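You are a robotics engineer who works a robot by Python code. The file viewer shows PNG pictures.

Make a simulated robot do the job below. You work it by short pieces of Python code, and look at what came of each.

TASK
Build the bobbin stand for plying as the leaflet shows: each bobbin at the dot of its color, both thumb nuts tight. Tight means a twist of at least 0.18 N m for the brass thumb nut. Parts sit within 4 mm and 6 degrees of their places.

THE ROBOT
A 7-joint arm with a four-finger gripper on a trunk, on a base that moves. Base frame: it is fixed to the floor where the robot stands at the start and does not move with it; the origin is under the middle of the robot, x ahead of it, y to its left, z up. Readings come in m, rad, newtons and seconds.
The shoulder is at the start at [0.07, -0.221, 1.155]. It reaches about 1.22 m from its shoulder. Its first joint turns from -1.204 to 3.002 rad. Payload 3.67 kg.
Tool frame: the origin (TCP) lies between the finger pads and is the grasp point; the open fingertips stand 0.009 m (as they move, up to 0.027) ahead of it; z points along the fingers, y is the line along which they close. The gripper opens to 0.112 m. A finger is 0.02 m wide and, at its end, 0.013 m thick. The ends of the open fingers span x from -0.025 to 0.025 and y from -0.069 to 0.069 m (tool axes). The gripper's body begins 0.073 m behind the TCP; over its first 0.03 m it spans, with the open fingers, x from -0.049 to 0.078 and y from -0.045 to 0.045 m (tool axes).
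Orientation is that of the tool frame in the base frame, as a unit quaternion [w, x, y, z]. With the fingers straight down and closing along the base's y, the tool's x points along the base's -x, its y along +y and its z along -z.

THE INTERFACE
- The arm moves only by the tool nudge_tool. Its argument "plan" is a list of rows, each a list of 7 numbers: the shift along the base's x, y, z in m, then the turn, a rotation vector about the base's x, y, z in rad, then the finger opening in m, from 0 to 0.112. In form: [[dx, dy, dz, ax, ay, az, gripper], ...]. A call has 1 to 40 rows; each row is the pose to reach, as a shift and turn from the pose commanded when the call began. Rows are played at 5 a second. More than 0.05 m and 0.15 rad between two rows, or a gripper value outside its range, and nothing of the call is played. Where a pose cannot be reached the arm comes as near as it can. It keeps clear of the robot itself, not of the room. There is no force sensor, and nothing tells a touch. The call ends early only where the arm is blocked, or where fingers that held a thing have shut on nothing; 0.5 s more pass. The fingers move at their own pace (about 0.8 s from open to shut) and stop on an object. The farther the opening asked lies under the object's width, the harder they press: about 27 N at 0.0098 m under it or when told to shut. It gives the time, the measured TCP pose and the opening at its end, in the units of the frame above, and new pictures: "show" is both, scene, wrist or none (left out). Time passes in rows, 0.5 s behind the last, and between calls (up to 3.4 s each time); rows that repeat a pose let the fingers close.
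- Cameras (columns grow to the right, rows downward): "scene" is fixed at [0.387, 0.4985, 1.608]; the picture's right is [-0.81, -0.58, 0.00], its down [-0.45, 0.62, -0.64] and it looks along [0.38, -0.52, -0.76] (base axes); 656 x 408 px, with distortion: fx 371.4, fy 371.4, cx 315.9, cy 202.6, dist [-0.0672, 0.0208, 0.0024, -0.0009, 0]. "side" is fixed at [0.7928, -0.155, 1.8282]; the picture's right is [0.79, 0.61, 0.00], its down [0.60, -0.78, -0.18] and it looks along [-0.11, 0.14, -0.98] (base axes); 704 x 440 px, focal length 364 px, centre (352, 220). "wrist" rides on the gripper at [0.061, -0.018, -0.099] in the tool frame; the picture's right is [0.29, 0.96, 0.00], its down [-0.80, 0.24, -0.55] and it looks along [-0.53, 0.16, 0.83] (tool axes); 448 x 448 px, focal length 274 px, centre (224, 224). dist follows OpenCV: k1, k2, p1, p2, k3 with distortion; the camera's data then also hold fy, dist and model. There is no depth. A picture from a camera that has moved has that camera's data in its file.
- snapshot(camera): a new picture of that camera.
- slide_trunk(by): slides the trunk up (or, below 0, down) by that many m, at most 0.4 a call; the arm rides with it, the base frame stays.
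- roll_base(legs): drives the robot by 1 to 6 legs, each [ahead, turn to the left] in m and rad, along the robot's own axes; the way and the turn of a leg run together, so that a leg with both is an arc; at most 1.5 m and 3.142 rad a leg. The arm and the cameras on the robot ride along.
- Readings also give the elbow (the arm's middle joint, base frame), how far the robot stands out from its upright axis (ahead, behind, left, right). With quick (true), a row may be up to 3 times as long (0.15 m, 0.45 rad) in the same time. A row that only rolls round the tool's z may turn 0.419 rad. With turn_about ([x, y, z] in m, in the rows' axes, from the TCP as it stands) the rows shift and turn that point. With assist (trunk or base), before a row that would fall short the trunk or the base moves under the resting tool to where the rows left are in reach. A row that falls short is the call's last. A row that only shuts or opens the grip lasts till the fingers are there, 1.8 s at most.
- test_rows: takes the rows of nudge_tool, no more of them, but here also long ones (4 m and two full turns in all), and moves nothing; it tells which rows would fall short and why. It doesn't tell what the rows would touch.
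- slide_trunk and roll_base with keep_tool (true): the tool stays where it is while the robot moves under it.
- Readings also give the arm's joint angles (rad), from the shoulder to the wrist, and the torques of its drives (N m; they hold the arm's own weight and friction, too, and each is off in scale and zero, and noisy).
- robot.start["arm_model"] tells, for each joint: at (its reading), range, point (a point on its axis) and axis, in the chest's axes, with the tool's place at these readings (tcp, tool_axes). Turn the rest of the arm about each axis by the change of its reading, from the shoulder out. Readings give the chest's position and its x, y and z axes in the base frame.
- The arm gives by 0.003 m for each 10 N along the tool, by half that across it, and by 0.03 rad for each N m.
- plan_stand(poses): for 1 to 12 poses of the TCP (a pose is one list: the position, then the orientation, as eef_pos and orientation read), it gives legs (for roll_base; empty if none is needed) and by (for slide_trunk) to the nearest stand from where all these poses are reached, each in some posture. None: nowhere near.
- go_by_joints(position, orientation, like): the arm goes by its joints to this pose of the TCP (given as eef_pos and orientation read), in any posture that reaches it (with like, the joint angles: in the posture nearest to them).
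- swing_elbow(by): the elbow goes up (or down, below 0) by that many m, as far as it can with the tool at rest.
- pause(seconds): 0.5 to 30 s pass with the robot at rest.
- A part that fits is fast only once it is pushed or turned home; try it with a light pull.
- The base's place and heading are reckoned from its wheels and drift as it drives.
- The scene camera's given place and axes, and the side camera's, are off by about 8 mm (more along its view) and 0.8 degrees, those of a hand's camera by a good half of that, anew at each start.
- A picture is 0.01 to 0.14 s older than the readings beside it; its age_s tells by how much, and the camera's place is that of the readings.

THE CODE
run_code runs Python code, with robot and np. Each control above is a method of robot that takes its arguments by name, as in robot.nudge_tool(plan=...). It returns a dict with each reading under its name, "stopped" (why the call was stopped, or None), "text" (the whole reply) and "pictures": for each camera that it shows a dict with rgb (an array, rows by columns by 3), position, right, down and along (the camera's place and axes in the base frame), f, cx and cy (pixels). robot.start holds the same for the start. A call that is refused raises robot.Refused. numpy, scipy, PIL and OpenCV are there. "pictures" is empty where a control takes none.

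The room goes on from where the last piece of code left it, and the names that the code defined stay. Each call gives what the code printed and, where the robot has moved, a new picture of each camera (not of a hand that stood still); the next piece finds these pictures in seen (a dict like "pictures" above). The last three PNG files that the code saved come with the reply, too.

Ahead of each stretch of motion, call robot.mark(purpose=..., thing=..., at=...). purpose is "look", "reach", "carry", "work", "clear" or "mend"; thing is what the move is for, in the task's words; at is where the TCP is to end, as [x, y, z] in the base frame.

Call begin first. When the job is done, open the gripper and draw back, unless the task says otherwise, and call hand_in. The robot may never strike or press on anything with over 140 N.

Request:
begin()

```text
The code runs in /workdir/runs/start0.
clock: 0.0
eef_pos: [0.6012, -0.2099, 1.1125]
orientation: [0.001, 0.0, 1.0, 0.0]
width: 0.1121
joint angles: [2.868, 0.199, 0.161, 2.105, -0.325, -0.817, 0.332]
joint torques: [20.11, -4.96, 7.01, -17.8, 0.15, -0.03, 0.24]
elbow: [0.2423, -0.3188, 1.6393]
trunk travel left (down, up): [-0.603, 0.237]
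robot x, y, heading: [0.0003, 0.0011, -0.001]
stands out: [0.667, 0.28, 0.3, 0.392]
chest position: [0.0014, -0.0012, 1.1557]
chest axes: [[1.0, 0.0, -0.0001], [0.0, 1.0, 0.0003], [0.0001, -0.0003, 1.0]]
at 0 s; pictures: scene, wrist, side
```

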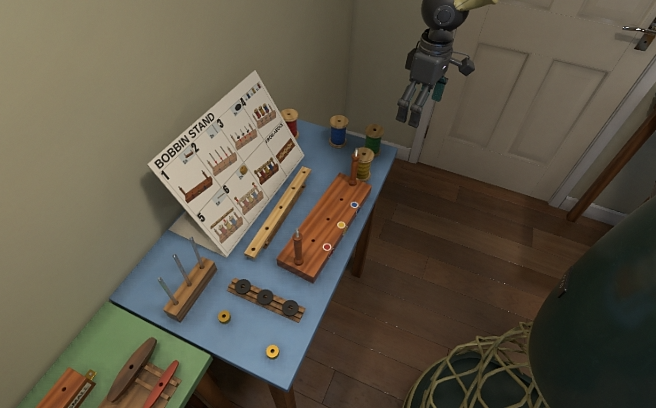

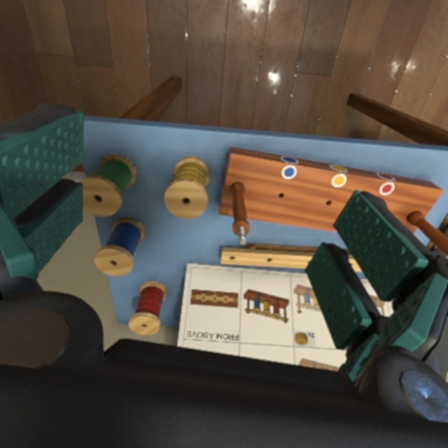

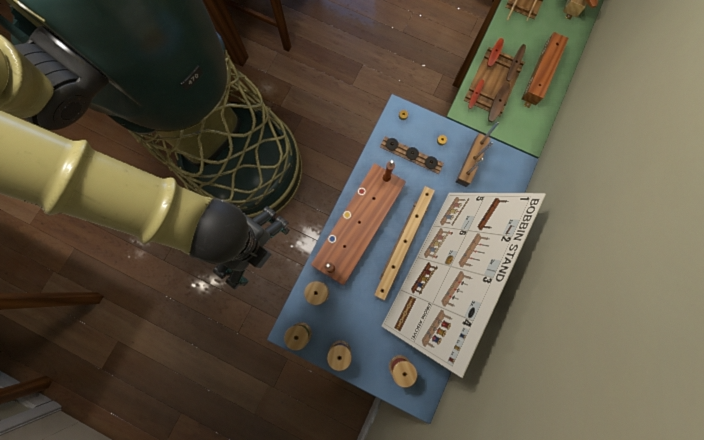

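```python
import cv2, os, json
from PIL import Image
print(robot.start.keys())
print(robot.start['text'])
print(robot.start['arm_model'])
P=robot.start['pictures']
for k,v in P.items():
    print(k,{a:(b if a!='rgb' else b.shape) for a,b in v.items()})
def crop(img,x0,y0,x1,y1,s,name,rot=0):
    im=Image.fromarray(img[y0:y1,x0:x1]).resize(((x1-x0)*s,(y1-y0)*s),Image.BICUBIC)
    if rot: im=im.rotate(rot,expand=True)
    im.save(name)
crop(P['scene']['rgb'],130,50,400,290,5,'a.png')
crop(P['side']['rgb'],370,180,560,390,6,'b.png',90)
print(os.listdir('.'))
```

```text
dict_keys(['stopped', 'text', 'clock', 'eef_pos', 'orientation', 'width', 'joint angles', 'joint torques', 'elbow', 'trunk travel left (down, up)', 'robot x, y, heading', 'stands out', 'chest position', 'chest axes', 'pictures', 'arm_model'])
clock: 0.0
eef_pos: [0.6012, -0.2099, 1.1125]
orientation: [0.001, 0.0, 1.0, 0.0]
width: 0.1121
joint angles: [2.868, 0.199, 0.161, 2.105, -0.325, -0.817, 0.332]
joint torques: [20.11, -4.96, 7.01, -17.8, 0.15, -0.03, 0.24]
elbow: [0.2423, -0.3188, 1.6393]
trunk travel left (down, up): [-0.603, 0.237]
robot x, y, heading: [0.0003, 0.0011, -0.001]
stands out: [0.667, 0.28, 0.3, 0.392]
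chest position: [0.0014, -0.0012, 1.1557]
chest axes: [[1.0, 0.0, -0.0001], [0.0, 1.0, 0.0003], [0.0001, -0.0003, 1.0]]
{'at': [2.86793, 0.19932, 0.16127, 2.10504, -0.32533, -0.81629, 0.33144], 'range': [[-1.15192, 2.96706], [-0.40143, 2.56563], [-2.56563, 2.56563], [0.03491, 2.51327], [-2.86234, 2.86234], [-2.00713, 2.00713], [-3.00197, 3.00197]], 'point': [[0.0698, -0.1358, 0.0001], [0.0698, -0.2211, 0.0002], [0.1111, -0.252, 0.1474], [0.2426, -0.3182, 0.4823], [0.3748, -0.2852, 0.4026], [0.6002, -0.2081, 0.1794], [0.6003, -0.2082, 0.1244]], 'axis': [[0.0, -1.0, 0.0003], [0.9628, -0.0001, -0.2701], [0.2648, -0.1977, 0.9438], [-0.1019, 0.9675, 0.2313], [0.6904, 0.2361, -0.6838], [0.3254, -0.9456, 0.002], [0.0022, -0.0013, -1.0]], 'slides': [False, False, False, False, False, False, False], 'tcp': [0.6007, -0.2084, -0.0421], 'tool_axes': [[-1.0, 0.0, -0.0022], [0.0, 1.0, -0.0013], [0.0022, -0.0013, -1.0]]}
scene {'position': array([0.387 , 0.4985, 1.608 ]), 'right': array([-0.8115, -0.5844,  0.    ]), 'down': array([-0.447 ,  0.6207, -0.6441]), 'along': array([ 0.3764, -0.5227, -0.7649]), 'f': 371.4, 'cx': 315.9, 'cy': 202.6, 'fy': 371.4, 'dist': array([-0.0672,  0.0208,  0.0024, -0.0009,  0.    ]), 'model': 'radial', 'age_s': 0.023, 'rgb': (408, 656, 3)}
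wrist {'position': array([ 0.5412, -0.2279,  1.2115]), 'right': array([-0.2882,  0.9576, -0.0021]), 'down': array([0.7957, 0.2407, 0.5557]), 'along': array([ 0.5326,  0.1584, -0.8314]), 'f': 273.5, 'cx': 224.0, 'cy': 224.0, 'age_s': 0.038, 'rgb': (448, 448, 3)}
side {'position': array([ 0.7928, -0.155 ,  1.8282]), 'right': array([0.7938, 0.6082, 0.    ]), 'down': array([ 0.5987, -0.7813, -0.1764]), 'along': array([-0.1073,  0.14  , -0.9843]), 'f': 364.1, 'cx': 352.0, 'cy': 220.0, 'age_s': 0.034, 'rgb': (440, 704, 3)}
['now.json', '.link', '.new', 'a.png', '.mark', '.shown', 'printed.txt', 'pics', 'b.png']
at 0 s; pictures: a.png, b.png
```

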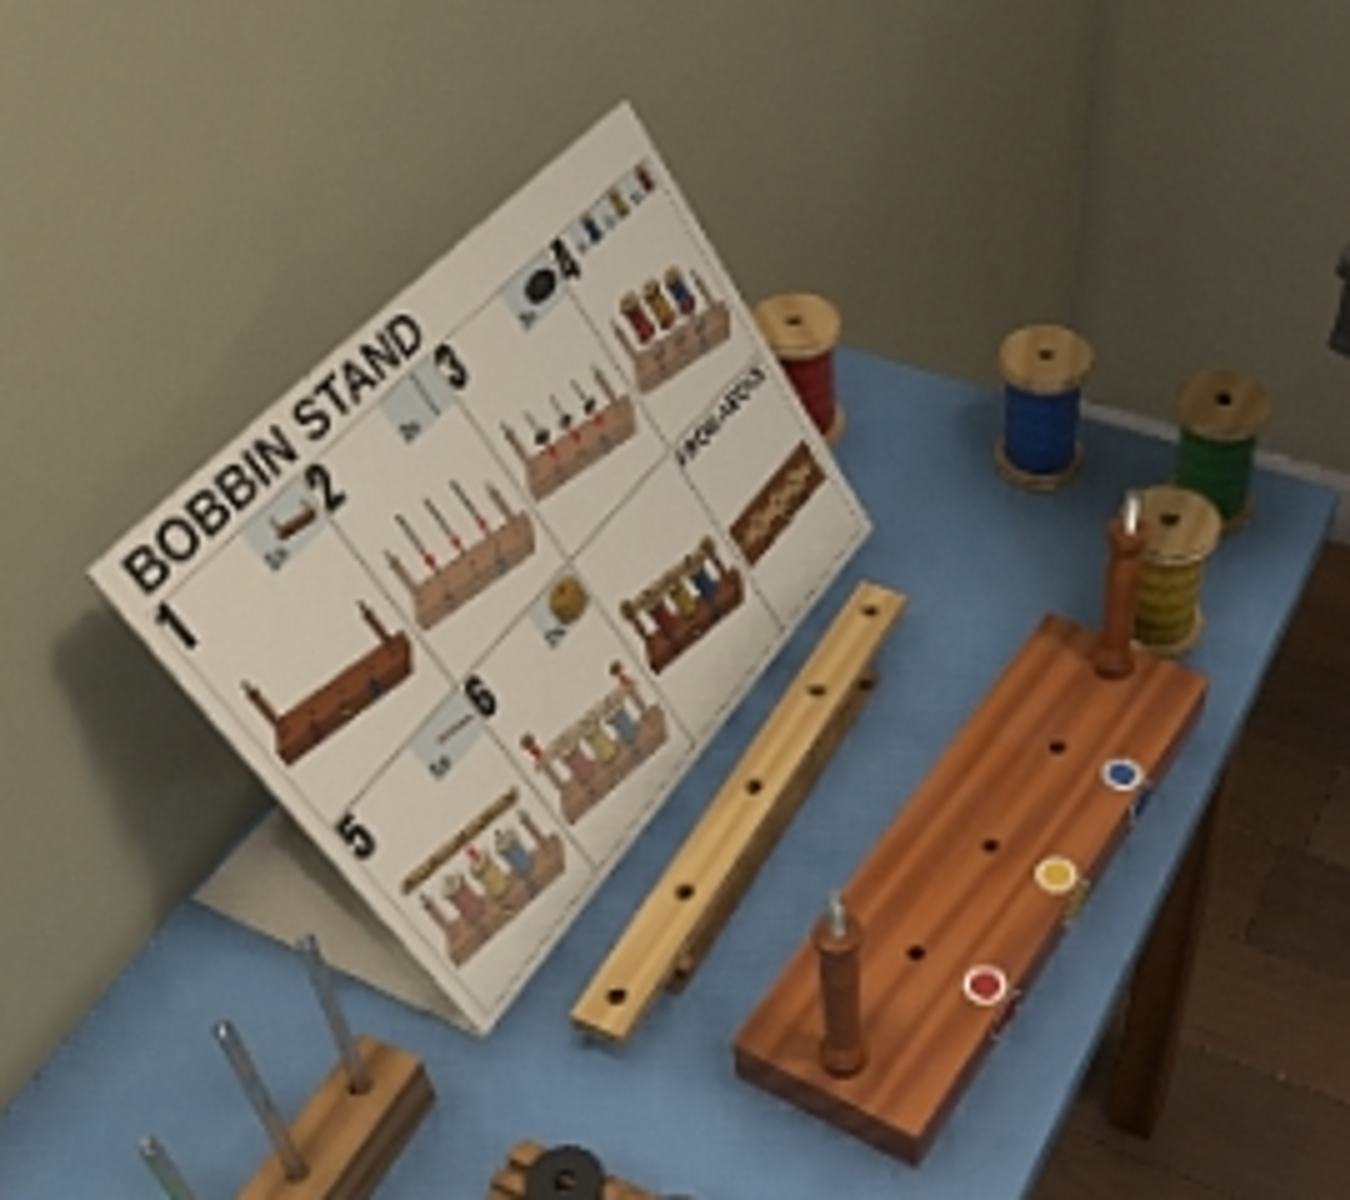

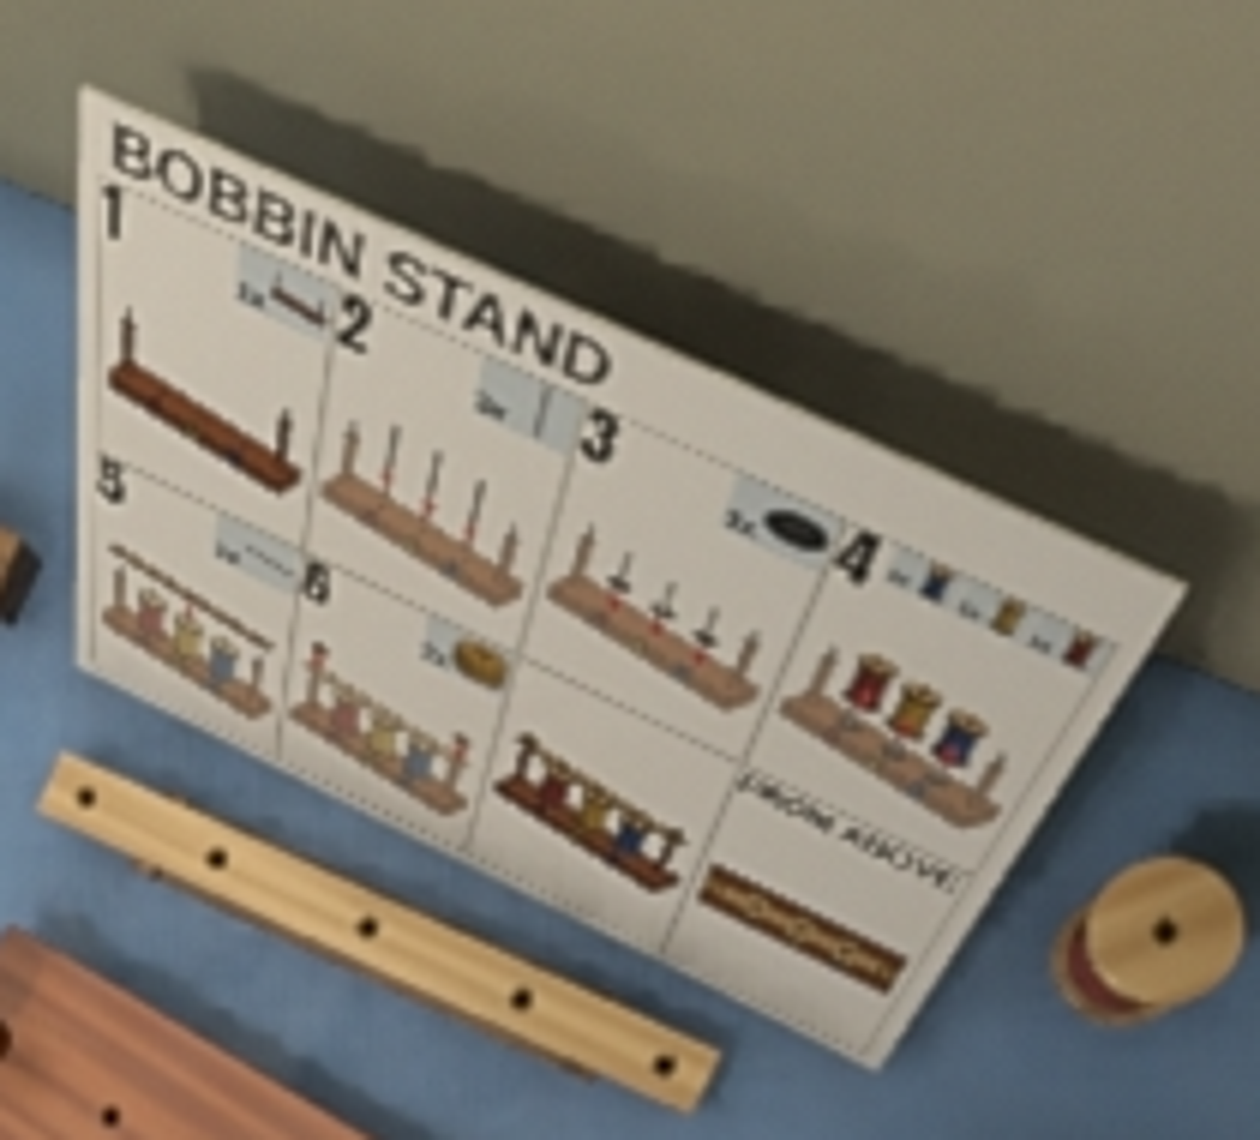

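```python
def snap(cam,n=1):
    acc=None
    for i in range(n):
        r=robot.snapshot(camera=cam)
        p=r['pictures'][cam]
        acc=p['rgb'].astype(float) if acc is None else acc+p['rgb']
    p=dict(p); p['rgb']=np.clip(acc/n+0.5,0,255).astype(np.uint8); p['r']={k:v for k,v in r.items() if k!='pictures'}
    return p
S0={c:snap(c,4) for c in ['scene','side','wrist']}
print(S0['wrist']['r'])
def grid(img,x0,y0,x1,y1,s,name,step=10,gain=1.0,pts=None):
    a=cv2.resize(img[y0:y1,x0:x1],None,fx=s,fy=s,interpolation=cv2.INTER_CUBIC)
    a=np.clip(a.astype(float)*gain,0,255).astype(np.uint8)
    a=np.ascontiguousarray(a)
    for x in range((x0//step+1)*step,x1,step):
        X=int((x-x0+0.5)*s); cv2.line(a,(X,0),(X,8),(255,255,0),1); cv2.putText(a,str(x),(X-12,20),0,0.4,(255,255,0),1)
    for y in range((y0//step+1)*step,y1,step):
        Y=int((y-y0+0.5)*s); cv2.line(a,(0,Y),(8,Y),(255,255,0),1); cv2.putText(a,str(y),(10,Y+4),0,0.4,(255,255,0),1)
    if pts is not None:
        for p in pts:
            X=int(round((p[0]-x0+0.5)*s)); Y=int(round((p[1]-y0+0.5)*s))
            cv2.drawMarker(a,(X,Y),(0,255,0),cv2.MARKER_CROSS,9,1)
    Image.fromarray(a).save(name)
grid(S0['scene']['rgb'],140,220,330,380,7,'a.png',gain=1.4)
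grid(S0['side']['rgb'],360,90,520,210,8,'b.png',gain=1.4)
grid(S0['side']['rgb'],260,150,450,410,5,'c.png',gain=1.4)
```

```text
{'stopped': None, 'text': 'taken', 'taken': ''}
at 0 s; pictures: a.png, b.png, c.png
```

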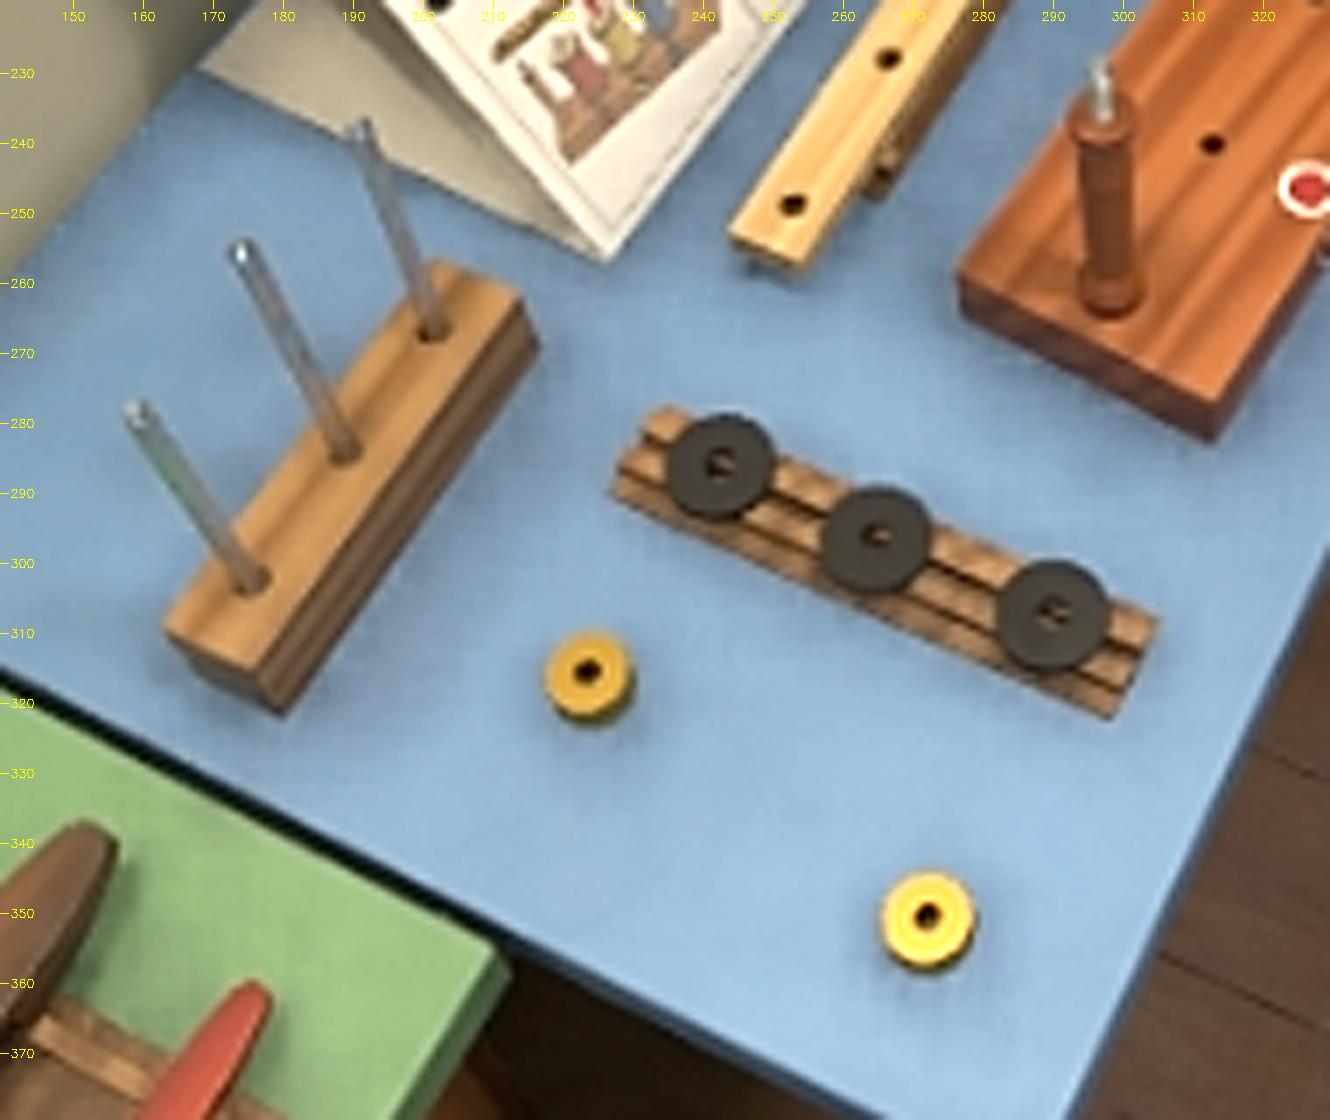

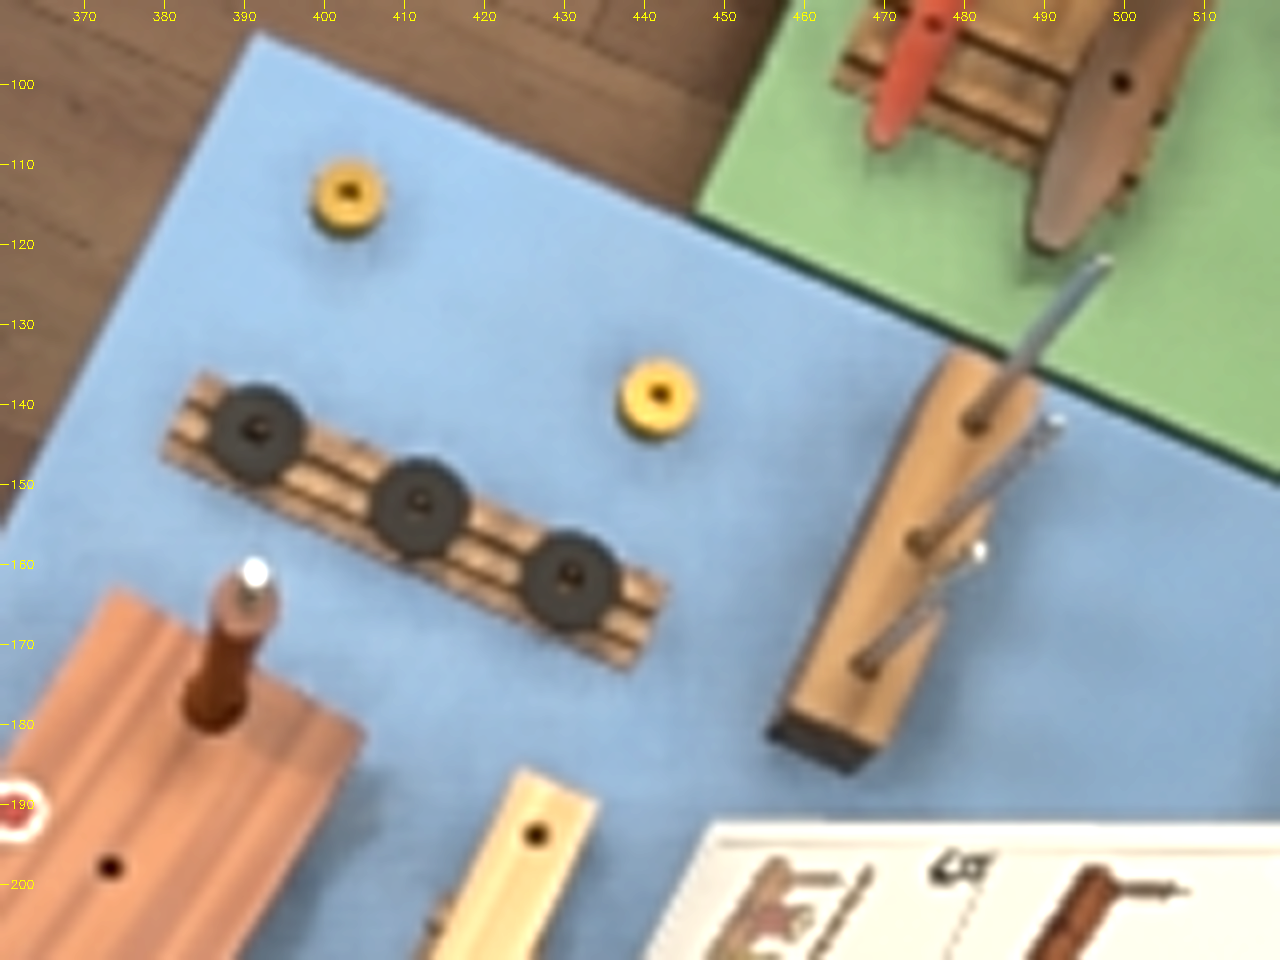

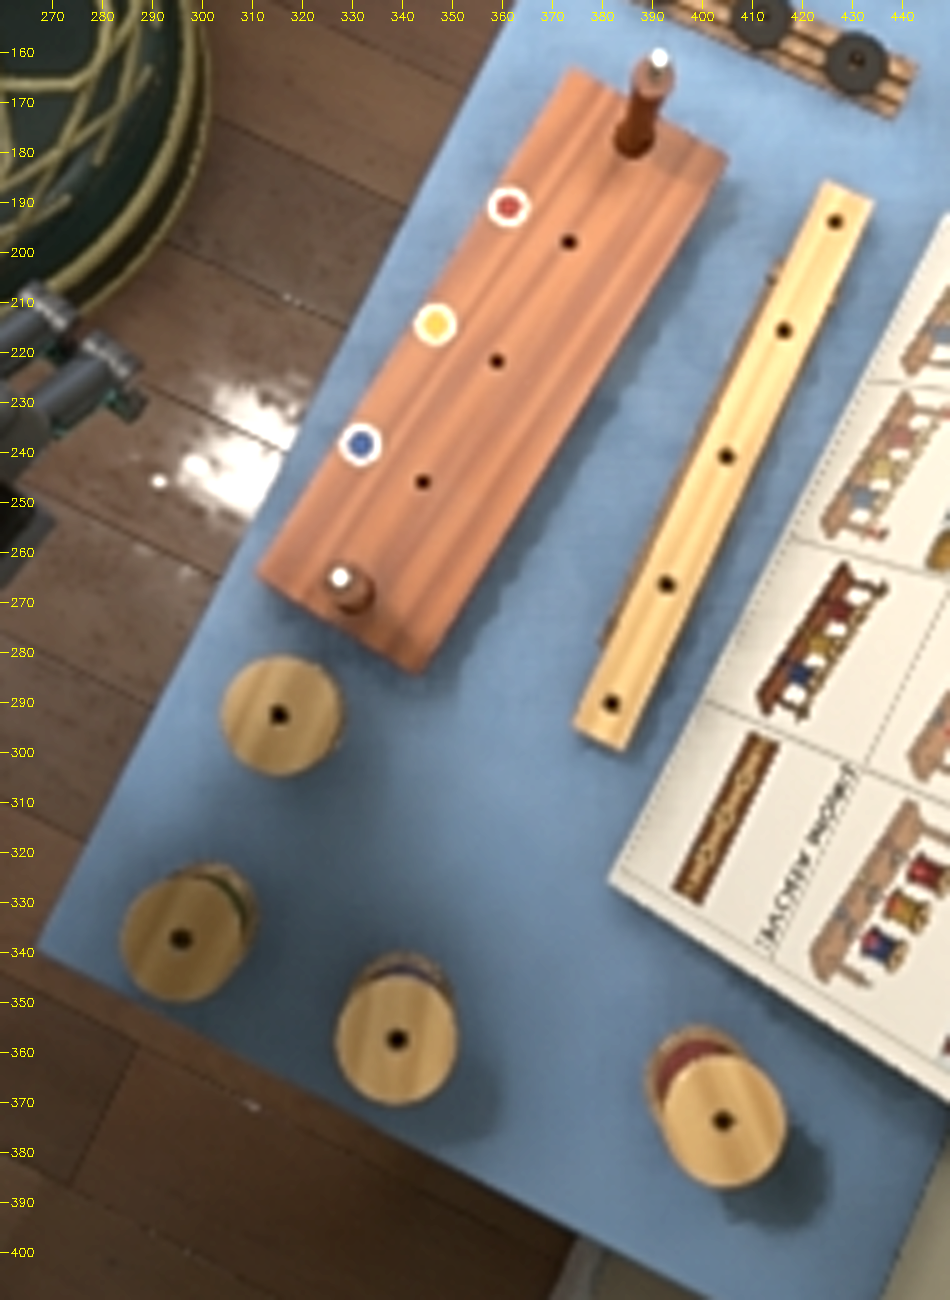

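```python
grid(S0['scene']['rgb'],230,95,410,295,6,'a.png',gain=1.5)
grid(S0['wrist']['rgb'],60,100,448,350,4,'b.png',gain=1.3)
grid(S0['wrist']['rgb'],0,0,448,448,3,'c.png',gain=1.6,step=20)
```

```text
at 0 s; pictures: a.png, b.png, c.png
```

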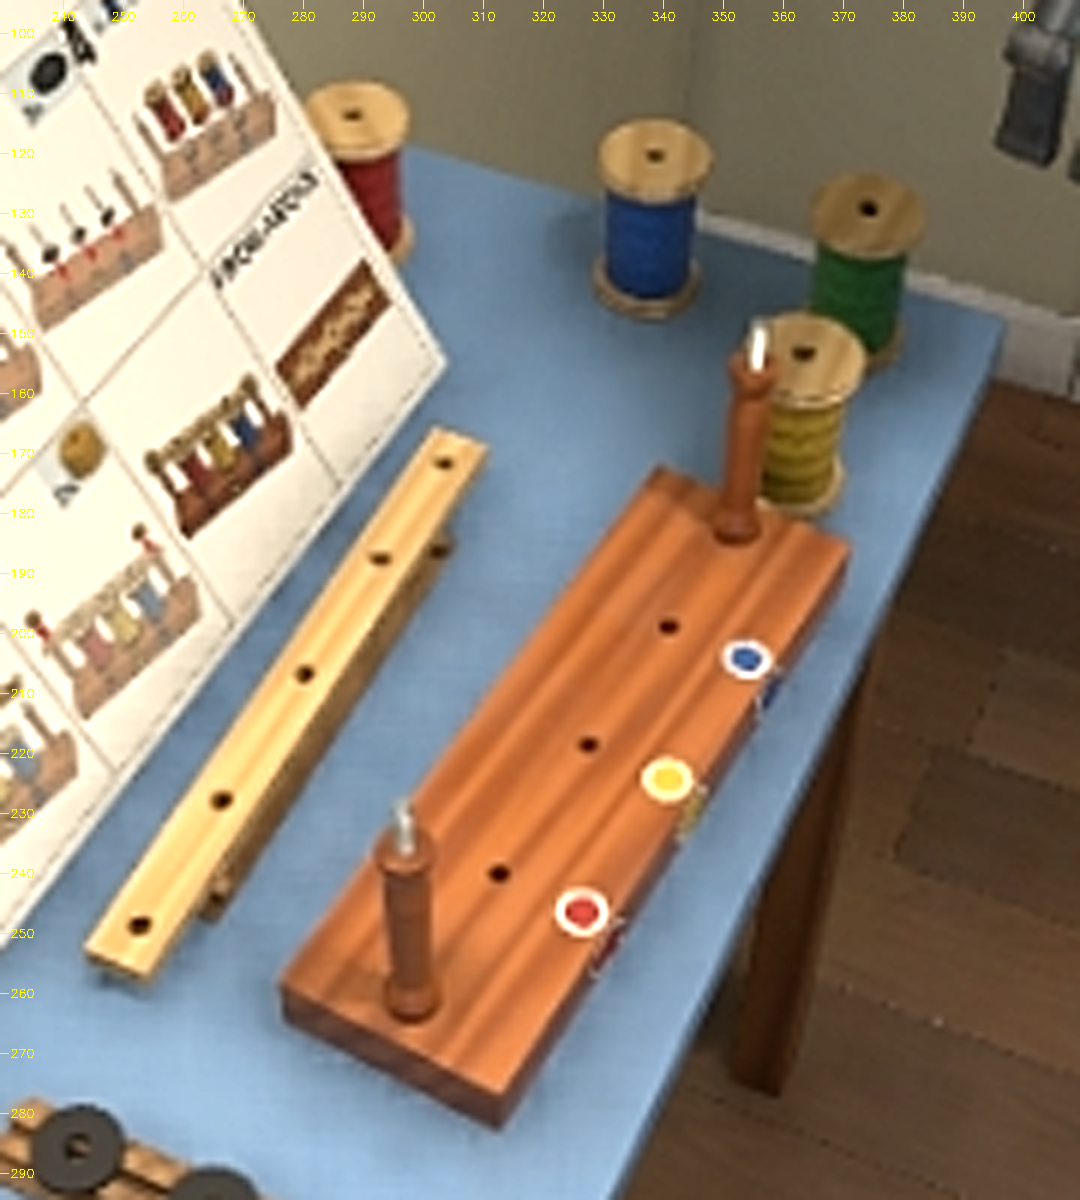

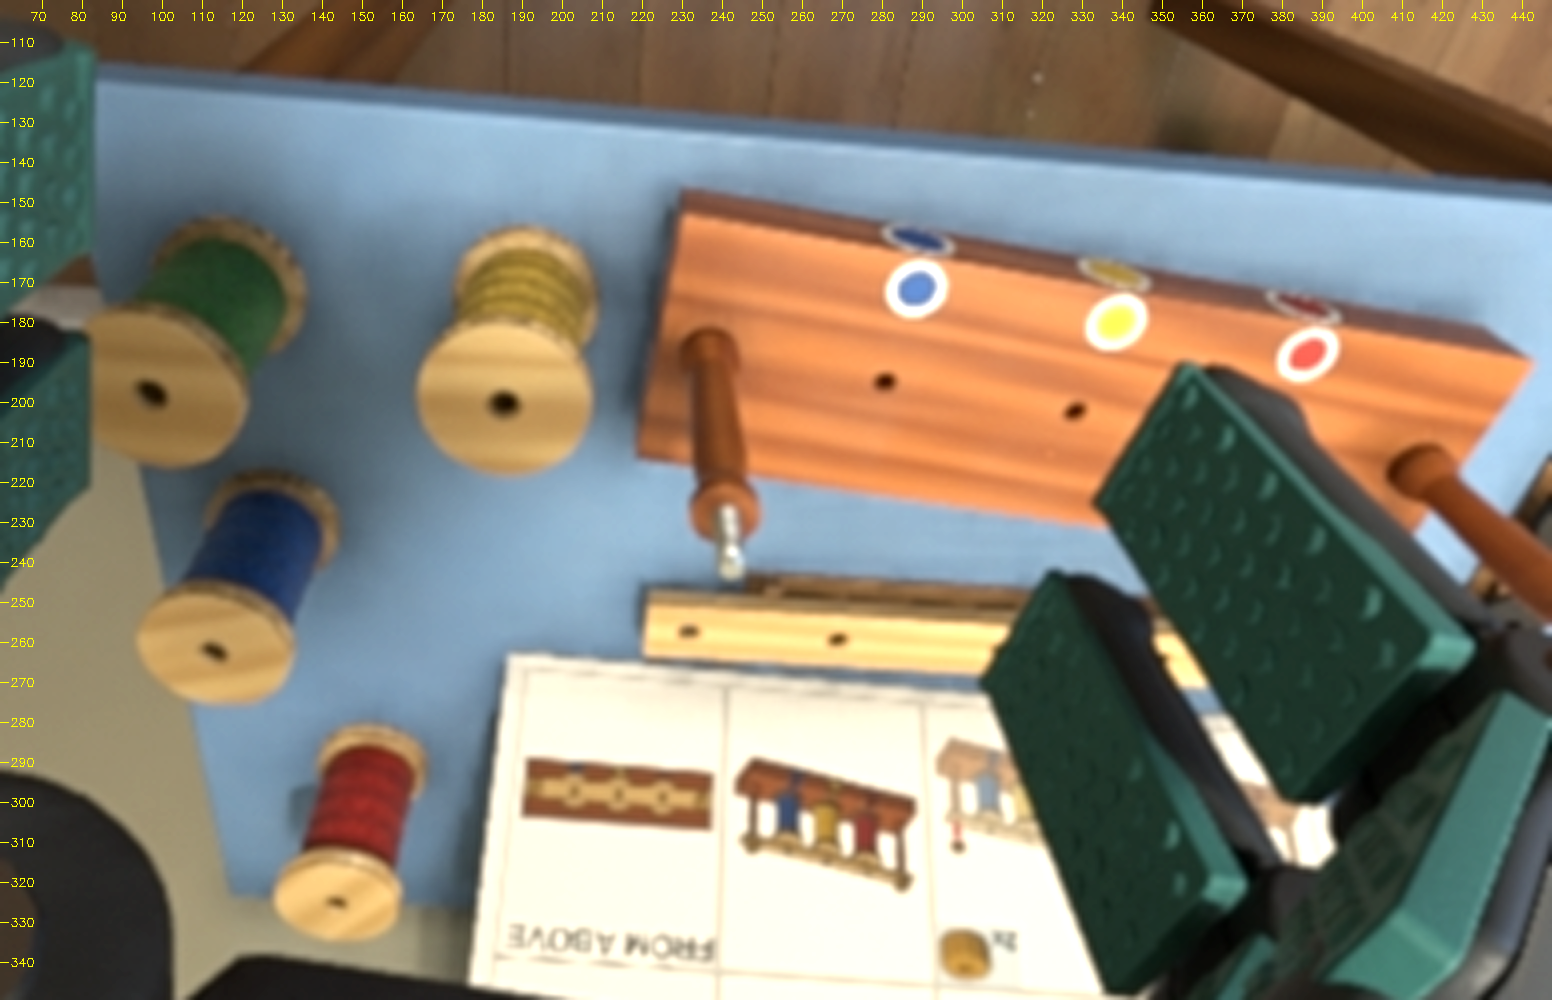

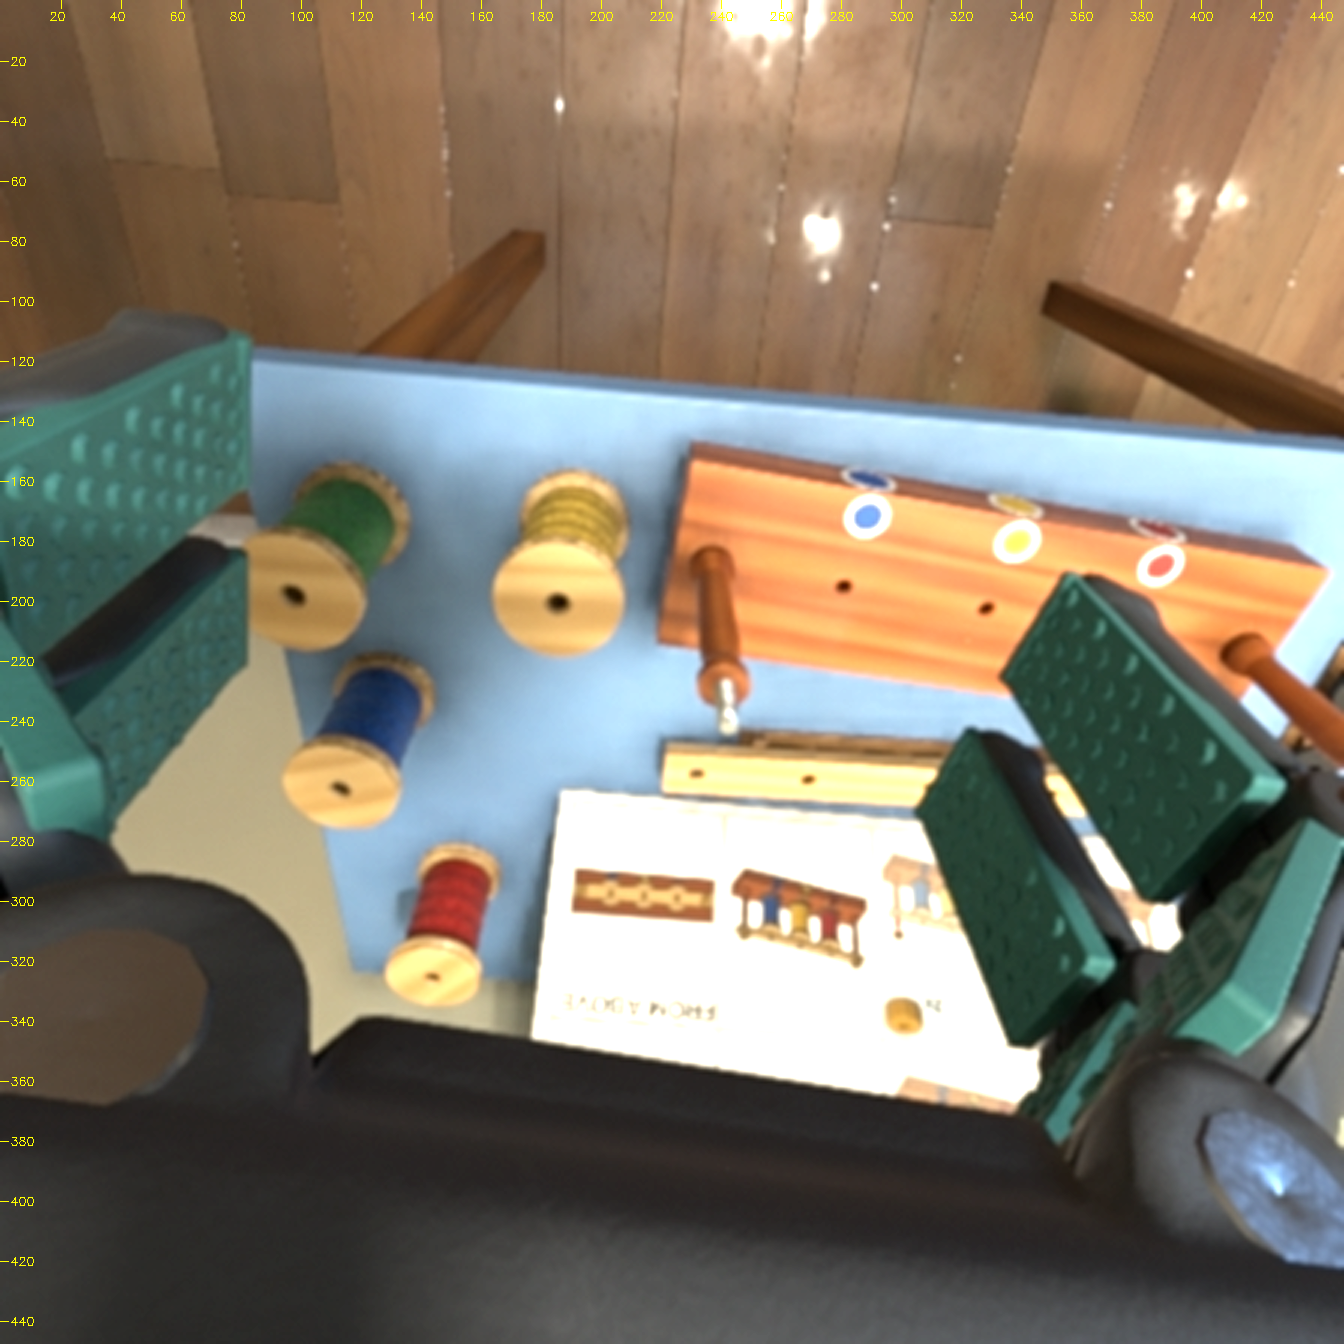

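```python
from scipy.spatial.transform import Rotation as Rot
from scipy.optimize import least_squares
np.set_printoptions(precision=4,suppress=True,linewidth=150)
def q2R(q): return Rot.from_quat([q[1],q[2],q[3],q[0]]).as_matrix()
def R2q(R):
    q=Rot.from_matrix(R).as_quat(); return [q[3],q[0],q[1],q[2]]
def cc(x0,y0,s,d): return {k:np.array([x0+v[0]/s-0.5,y0+v[1]/s-0.5]) for k,v in d.items()}
def dark(img,p,r=4,ch=0):
    g=img[:,:,ch].astype(float); p=np.array(p,float)
    for it in range(4):
        x,y=int(round(p[0])),int(round(p[1])); R=int(r+2)
        yy,xx=np.mgrid[y-R:y+R+1,x-R:x+R+1]; w=g[y-R:y+R+1,x-R:x+R+1]
        d=np.hypot(xx-p[0],yy-p[1]); bg=np.median(w[(d>r-1)&(d<r+0.5)]); mn=w[d<r].min()
        ww=np.clip((bg-w)/(bg-mn)-0.25,0,0.5)*(d<r)
        p=np.array([(ww*xx).sum(),(ww*yy).sum()])/ww.sum()
    return p
sc=cc(230,95,6,dict(hB=(668,626),hY=(588,744),hR=(499,874),dB=(746,659),dY=(667,779),dR=(582,912),b0=(444,463),b1=(379,558),b2=(305,674),b3=(222,800),b4=(140,925),oR=(352,115),oB=(654,156),oG=(869,208),oY=(804,353),c0=(659,464),c1=(851,543),c2=(278,983),c3=(501,1094),sB=(760,323),sR=(403,805),lf=(447,363),t0=(1004,319)))
sc.update(cc(140,220,7,dict(w0=(721,463),w1=(876,537),w2=(1053,612),n0=(587,670),n1=(927,915),rt0=(360,128),rt1=(241,251),rt2=(139,411),rb0=(432,330),rb1=(344,452),rb2=(250,582))))
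sd=cc(260,150,5,dict(hB=(423,482),hY=(497,361),hR=(569,242),dB=(361,444),dY=(436,325),dR=(509,207),b0=(612,703),b1=(667,584),b2=(727,457),b3=(784,331),b4=(835,221),oR=(723,1121),oB=(397,1040),oG=(181,939),oY=(279,715),c0=(423,676),c1=(256,572),c2=(729,157),c3=(570,66),sB=(340,577),sR=(659,58),lf=(608,879),t0=(38,948)))
sd.update(cc(360,90,8,dict(w0=(572,578),w1=(420,505),w2=(257,431),n0=(660,394),n1=(349,191),rt0=(978,551),rt1=(1056,421),rt2=(1103,263),rb0=(866,666),rb1=(920,545),rb2=(975,422))))
w0=cc(60,100,4,dict(hB=(885,381),hY=(1075,411),dB=(916,288),dY=(1116,321),dR=(1307,354),b0=(689,631),b1=(838,639),oR=(337,902),oB=(214,651),oG=(152,394),oY=(504,403),c0=(636,457),c1=(681,211),c3=(1534,361),sB=(731,568),lf=(508,654)))
sc['lt0']=cc(130,50,5,{0:(627,99)})[0]; sc['lt1']=cc(130,50,5,{0:(87,570)})[0]
sd['lt0']=np.array([462,377.5]); sd['lt1']=np.array([545.7,193])
sc['t1']=np.array([288.5,389]); sd['t1']=cc(360,90,8,{0:(256,30)})[0]
for D,c,r in ((sc,'scene',3.5),(sd,'side',3.5),(w0,'wrist',5)):
    for k in D:
        if k[0] in 'hbon':
            q=dark(S0[c]['rgb'],D[k],r+(1.5 if k[0]=='o' and c=='wrist' else 0)); 
            if np.linalg.norm(q-D[k])>0.4: print(c,k,q-D[k])
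            D[k]=q
def camR(p): 
    R=np.stack([p['right'],p['down'],p['along']],1); u,s,vt=np.linalg.svd(R); return u@vt
st=robot.start
Rt=q2R(st['orientation']); 
HE_R=Rt.T@camR(P['wrist']); HE_t=Rt.T@(P['wrist']['position']-np.array(st['eef_pos']))
print(HE_R,HE_t)
views=[dict(cam='scene',p=S0['scene'],obs=sc),dict(cam='side',p=S0['side'],obs=sd),dict(cam='wrist',p=S0['wrist'],obs=w0)]
CAL={c:np.zeros(6) for c in ('scene','side','wrist')}
def campose(cam,p,cal=None):
    d=(cal or CAL)[cam]; R=camR(p)
    return R@Rot.from_rotvec(d[3:]).as_matrix(), np.array(p['position'])+R@d[:3]
def proj0(p,R,t,X):
    Y=(np.atleast_2d(X)-t)@R; x=Y[:,0]/Y[:,2]; y=Y[:,1]/Y[:,2]
    if 'dist' in p:
        k1,k2,p1,p2,k3=p['dist']; r2=x*x+y*y; a=1+k1*r2+k2*r2*r2
        x,y=x*a+2*p1*x*y+p2*(r2+2*x*x), y*a+p1*(r2+2*y*y)+2*p2*x*y
    return np.stack([p['f']*x+p['cx']-0.5,p['f']*y+p['cy']-0.5],1)
def proj(cam,p,X): 
    return proj0(p,*campose(cam,p),X)
def ray(cam,p,uv):
    R,t=campose(cam,p)
    x=(uv[0]-p['cx']+0.5)/p['f']; y=(uv[1]-p['cy']+0.5)/p['f']
    if 'dist' in p:
        x,y=cv2.undistortPoints(np.array([[[x,y]]]),np.eye(3),p['dist'])[0,0]
    d=R@np.array([x,y,1]); return t,d/np.linalg.norm(d)
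def atz(cam,p,uv,z):
    t,d=ray(cam,p,uv); return t+d*(z-t[2])/d[2]
def tri(rays):
    A=np.zeros((3,3)); b=np.zeros(3)
    for t,d in rays:
        M=np.eye(3)-np.outer(d,d); A+=M; b+=M@t
    return np.linalg.solve(A,b)
def sig(k): return 0.25 if k[0] in 'hbod' else (0.4 if k[0] in 'nw' else 0.8)
def BA(verbose=True):
    global CAL,X
    names=sorted({k for v in views for k in v['obs'] if sum(k in w['obs'] for w in views)>=2})
    X0=np.array([tri([ray(v['cam'],v['p'],v['obs'][k]) for v in views if k in v['obs']]) for k in names])
    idx={k:i for i,k in enumerate(names)}
    nv=len(views)
    def un(x): return {c:x[6*i:6*i+6] for i,c in enumerate(('scene','side','wrist'))}, x[18:18+6*nv].reshape(-1,6), x[18+6*nv:].reshape(-1,3)
    def res(x,rep=False):
        cal,dv,Xs=un(x); out=[]
        for v,d in zip(views,dv):
            ks=[k for k in v['obs'] if k in idx]
            R,t=campose(v['cam'],v['p'],cal); R=R@Rot.from_rotvec(d[3:]).as_matrix(); t=t+d[:3]
            e=proj0(v['p'],R,t,Xs[[idx[k] for k in ks]])-np.array([v['obs'][k] for k in ks])
            out.append((e/np.array([sig(k) for k in ks])[:,None]/v.get('s',1)).ravel())
            out.append(d/(np.array([.0004]*3+[.0012]*3) if v['cam']=='wrist' else 1e-5))
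            if rep: print(v['cam'],'rms',np.sqrt((e**2).mean()).round(2),d*1000,{k:ee.round(1).tolist() for k,ee in zip(ks,e) if np.abs(ee).max()>2.5*sig(k)})
        for c in cal: out.append(cal[c]/(np.array([.005,.005,.008,.009,.009,.009])*(0.55 if c=='wrist' else 1)))
        for grp,s in ((['hB','hY','hR','dB','dY','dR','c0','c1','c2','c3'],.0005),(['b0','b1','b2','b3','b4'],.0004),(['oR','oB','oG','oY'],.0004),(['w0','w1','w2'],.0003),(['n0','n1'],.0003),(['t0','t1'],.0003),(['rb0','rb1','rb2'],.0003),(['sB','sR'],.0003),(['rt0','rt1','rt2'],.0005)):
            z=Xs[[idx[k] for k in grp if k in idx],2]; out.append((z-z.mean())/s)
        return np.concatenate(out)
    x0=np.concatenate([CAL['scene'],CAL['side'],CAL['wrist'],np.zeros(6*nv),X0.ravel()])
    s=least_squares(res,x0,x_scale=0.001,loss='soft_l1',f_scale=2)
    CAL,dv,Xs=un(s.x); X=dict(zip(names,Xs))
    cov=np.linalg.inv(s.jac.T@s.jac); sd_=np.sqrt(np.diag(cov)); cs,_,xs=un(sd_)
    if verbose:
        res(s.x,True)
        for c in CAL: print(c,CAL[c],cs[c])
        for k,e in zip(names,xs): print(k,X[k],(e*1000).round(1))
BA()
```

```text
[[ 0.2882 -0.7969 -0.531 ]
 [ 0.9576  0.2407  0.1584]
 [ 0.0016 -0.5541  0.8324]] [ 0.0598 -0.018  -0.0991]
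scene rms 0.19 [-0.  0.  0. -0.  0. -0.] {}
side rms 0.22 [-0. -0. -0.  0.  0. -0.] {}
wrist rms 0.17 [ 0.0228  0.0102  0.0062 -0.3888  0.1097  0.2973] {}
scene [ 0.0014  0.0011 -0.0071 -0.0011  0.0035 -0.0071] [0.0039 0.0038 0.0064 0.003  0.0037 0.004 ]
side [-0.0026  0.002   0.0051  0.0035  0.0025 -0.0047] [0.004  0.0039 0.0055 0.0043 0.0043 0.0043]
wrist [ 0.0002  0.0012  0.001  -0.0087  0.0019  0.0058] [0.0025 0.0026 0.0036 0.0035 0.0037 0.0038]
b0 [ 0.8658 -0.114   0.8223] [4.2 3.1 5.3]
b1 [ 0.8513 -0.0448  0.8222] [4.1 3.1 5.3]
b2 [0.8355 0.032  0.8223] [4.  3.3 5.3]
b3 [0.8192 0.1089 0.8223] [4.  3.6 5.3]
b4 [0.8051 0.1782 0.8221] [4.  3.9 5.3]
c0 [ 0.7741 -0.166   0.833 ] [3.9 3.1 5.2]
c1 [ 0.67   -0.1785  0.833 ] [3.5 3.  5.2]
c2 [0.7356 0.1692 0.833 ] [4.  4.  5.2]
c3 [0.633  0.1559 0.8329] [3.5 3.8 5.2]
dB [ 0.6728 -0.087   0.8331] [3.3 2.8 5.1]
dR [0.6553 0.069  0.833 ] [3.3 3.2 5.1]
dY [ 0.664  -0.009   0.8331] [3.3 3.  5.1]
hB [ 0.7125 -0.0824  0.8331] [3.4 2.9 5.2]
hR [0.6941 0.0736 0.833 ] [3.4 3.3 5.2]
hY [ 0.7032 -0.0046  0.8331] [3.4 3.  5.1]
lf [ 0.9217 -0.1901  0.8029] [5.  3.5 6.2]
lt0 [ 1.0717 -0.1636  1.0661] [5.5 3.6 5. ]
lt1 [1.0021 0.2533 1.0665] [5.  4.6 4.5]
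n0 [0.7443 0.346  0.8109] [4.1 4.9 5.7]
n1 [0.6062 0.3405 0.8109] [3.7 4.8 5.7]
oB [ 0.8743 -0.3098  0.8879] [4.3 3.4 4.9]
oG [ 0.7616 -0.3377  0.888 ] [3.7 3.4 4.9]
oR [ 1.0228 -0.2429  0.8879] [5.3 3.5 4.9]
oY [ 0.732  -0.2237  0.8881] [3.5 2.9 4.9]
rb0 [0.8621 0.2949 0.8363] [4.7 4.9 5.6]
rb1 [0.8517 0.3441 0.8363] [4.7 5.2 5.6]
rb2 [0.8412 0.394  0.8363] [4.7 5.5 5.6]
rt0 [0.8591 0.2915 0.9565] [4.4 4.7 4.6]
rt1 [0.8544 0.3425 0.9565] [4.4 5.  4.6]
rt2 [0.8366 0.3955 0.9565] [4.4 5.3 4.6]
sB [ 0.7199 -0.1517  0.9666] [3.4 2.8 4.5]
sR [0.6861 0.1439 0.9666] [3.5 3.7 4.5]
t0 [ 0.7005 -0.4062  0.7964] [4.1 4.6 6.5]
t1 [0.5338 0.3781 0.7964] [4.  5.2 6.5]
w0 [0.7595 0.2666 0.8139] [4.  4.4 5.5]
w1 [0.6995 0.2557 0.8139] [3.7 4.3 5.5]
w2 [0.6357 0.2419 0.8139] [3.6 4.2 5.5]
at 0 s; pictures: none, as the robot has not moved
```

```python
def toolray(uv):
    d=CAL['wrist']; R=HE_R@Rot.from_rotvec(d[3:]).as_matrix(); t=HE_t+HE_R@d[:3]
    v=R@np.array([(uv[0]-223.5)/273.5,(uv[1]-223.5)/273.5,1]); return t,v/np.linalg.norm(v)
def toolat(uv,ax,val):
    t,v=toolray(uv); return t+v*(val-t[ax])/v[ax]
for uv in [(356,190),(333,225),(323,242),(305,270),(420,264),(383,299),(363,324),(337,348)]: print(uv,toolat(uv,1,0.056))
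for uv in [(83,111),(83,164),(82,182),(82,221)]: print(uv,toolat(uv,1,-0.056))
p=S0['side']
def dia(a,b,z,x0,y0,s): 
    d=cc(x0,y0,s,{0:a,1:b}); return np.linalg.norm(atz('side',p,d[0],z)-atz('side',p,d[1],z))
print('bobbin',dia((221,715),(341,715),.888,260,150,5),'washer',dia((369,507),(470,507),.814,360,90,8),'nut',dia((620,397),(698,397),.811,360,90,8),'bar',dia((823,180),(874,203),.822,260,150,5), 'hole',dia((714,1121),(733,1121),.888,260,150,5))
grid(S0['scene']['rgb'],380,0,500,140,8,'a.png',gain=1.8)
grid(S0['side']['rgb'],180,180,310,300,8,'b.png',gain=1.8)
r=robot.test_rows(plan=[[0.25,0.6,-0.17,0,0,0,0.04]]); print(r['text'])
print(robot.plan_stand(poses=[[0.84,0.395,0.93,0,0,1,0],[1.02,-0.243,0.86,0,0,1,0],[0.6,0.34,0.81,0,0,1,0],[0.84,0.395,1.1,0,0,1,0]])['text'])
```

```text
(356, 190) [0.0213 0.056  0.0109]
(333, 225) [0.001  0.056  0.0115]
(323, 242) [-0.0096  0.056   0.011 ]
(305, 270) [-0.0301  0.056   0.0112]
(420, 264) [ 0.021   0.056  -0.0374]
(383, 299) [ 0.0032  0.056  -0.0362]
(363, 324) [-0.0097  0.056  -0.0372]
(337, 348) [-0.0276  0.056  -0.036 ]
(83, 111) [ 0.026  -0.056  -0.0029]
(83, 164) [ 0.0066 -0.056  -0.0025]
(82, 182) [-0.0006 -0.056  -0.0033]
(82, 221) [-0.0195 -0.056  -0.003 ]
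bobbin 0.06038996088123568 washer 0.036835614509550356 nut 0.02875405650109424 bar 0.03151541988613417 hole 0.009214032577490223
would fall short: row 1 (row 1: joint 2 at its end (1 is at the shoulder); short by 0.012 m and 0.0 rad; no clear posture reaches the last pose from here; it does with the base 0.1 m ahead and 0.0 to the left; it does with the tool turned by [0.524, 0.0, 0.0] rad about the base axes; with assist the robot looks for a place from which the rows are in reach)
legs: [[0.0, 0.785], [0.2121, 0.0], [0.0, -0.785]]
by: 0.0
at 0 s; pictures: scene, wrist, side, a.png, b.png
```

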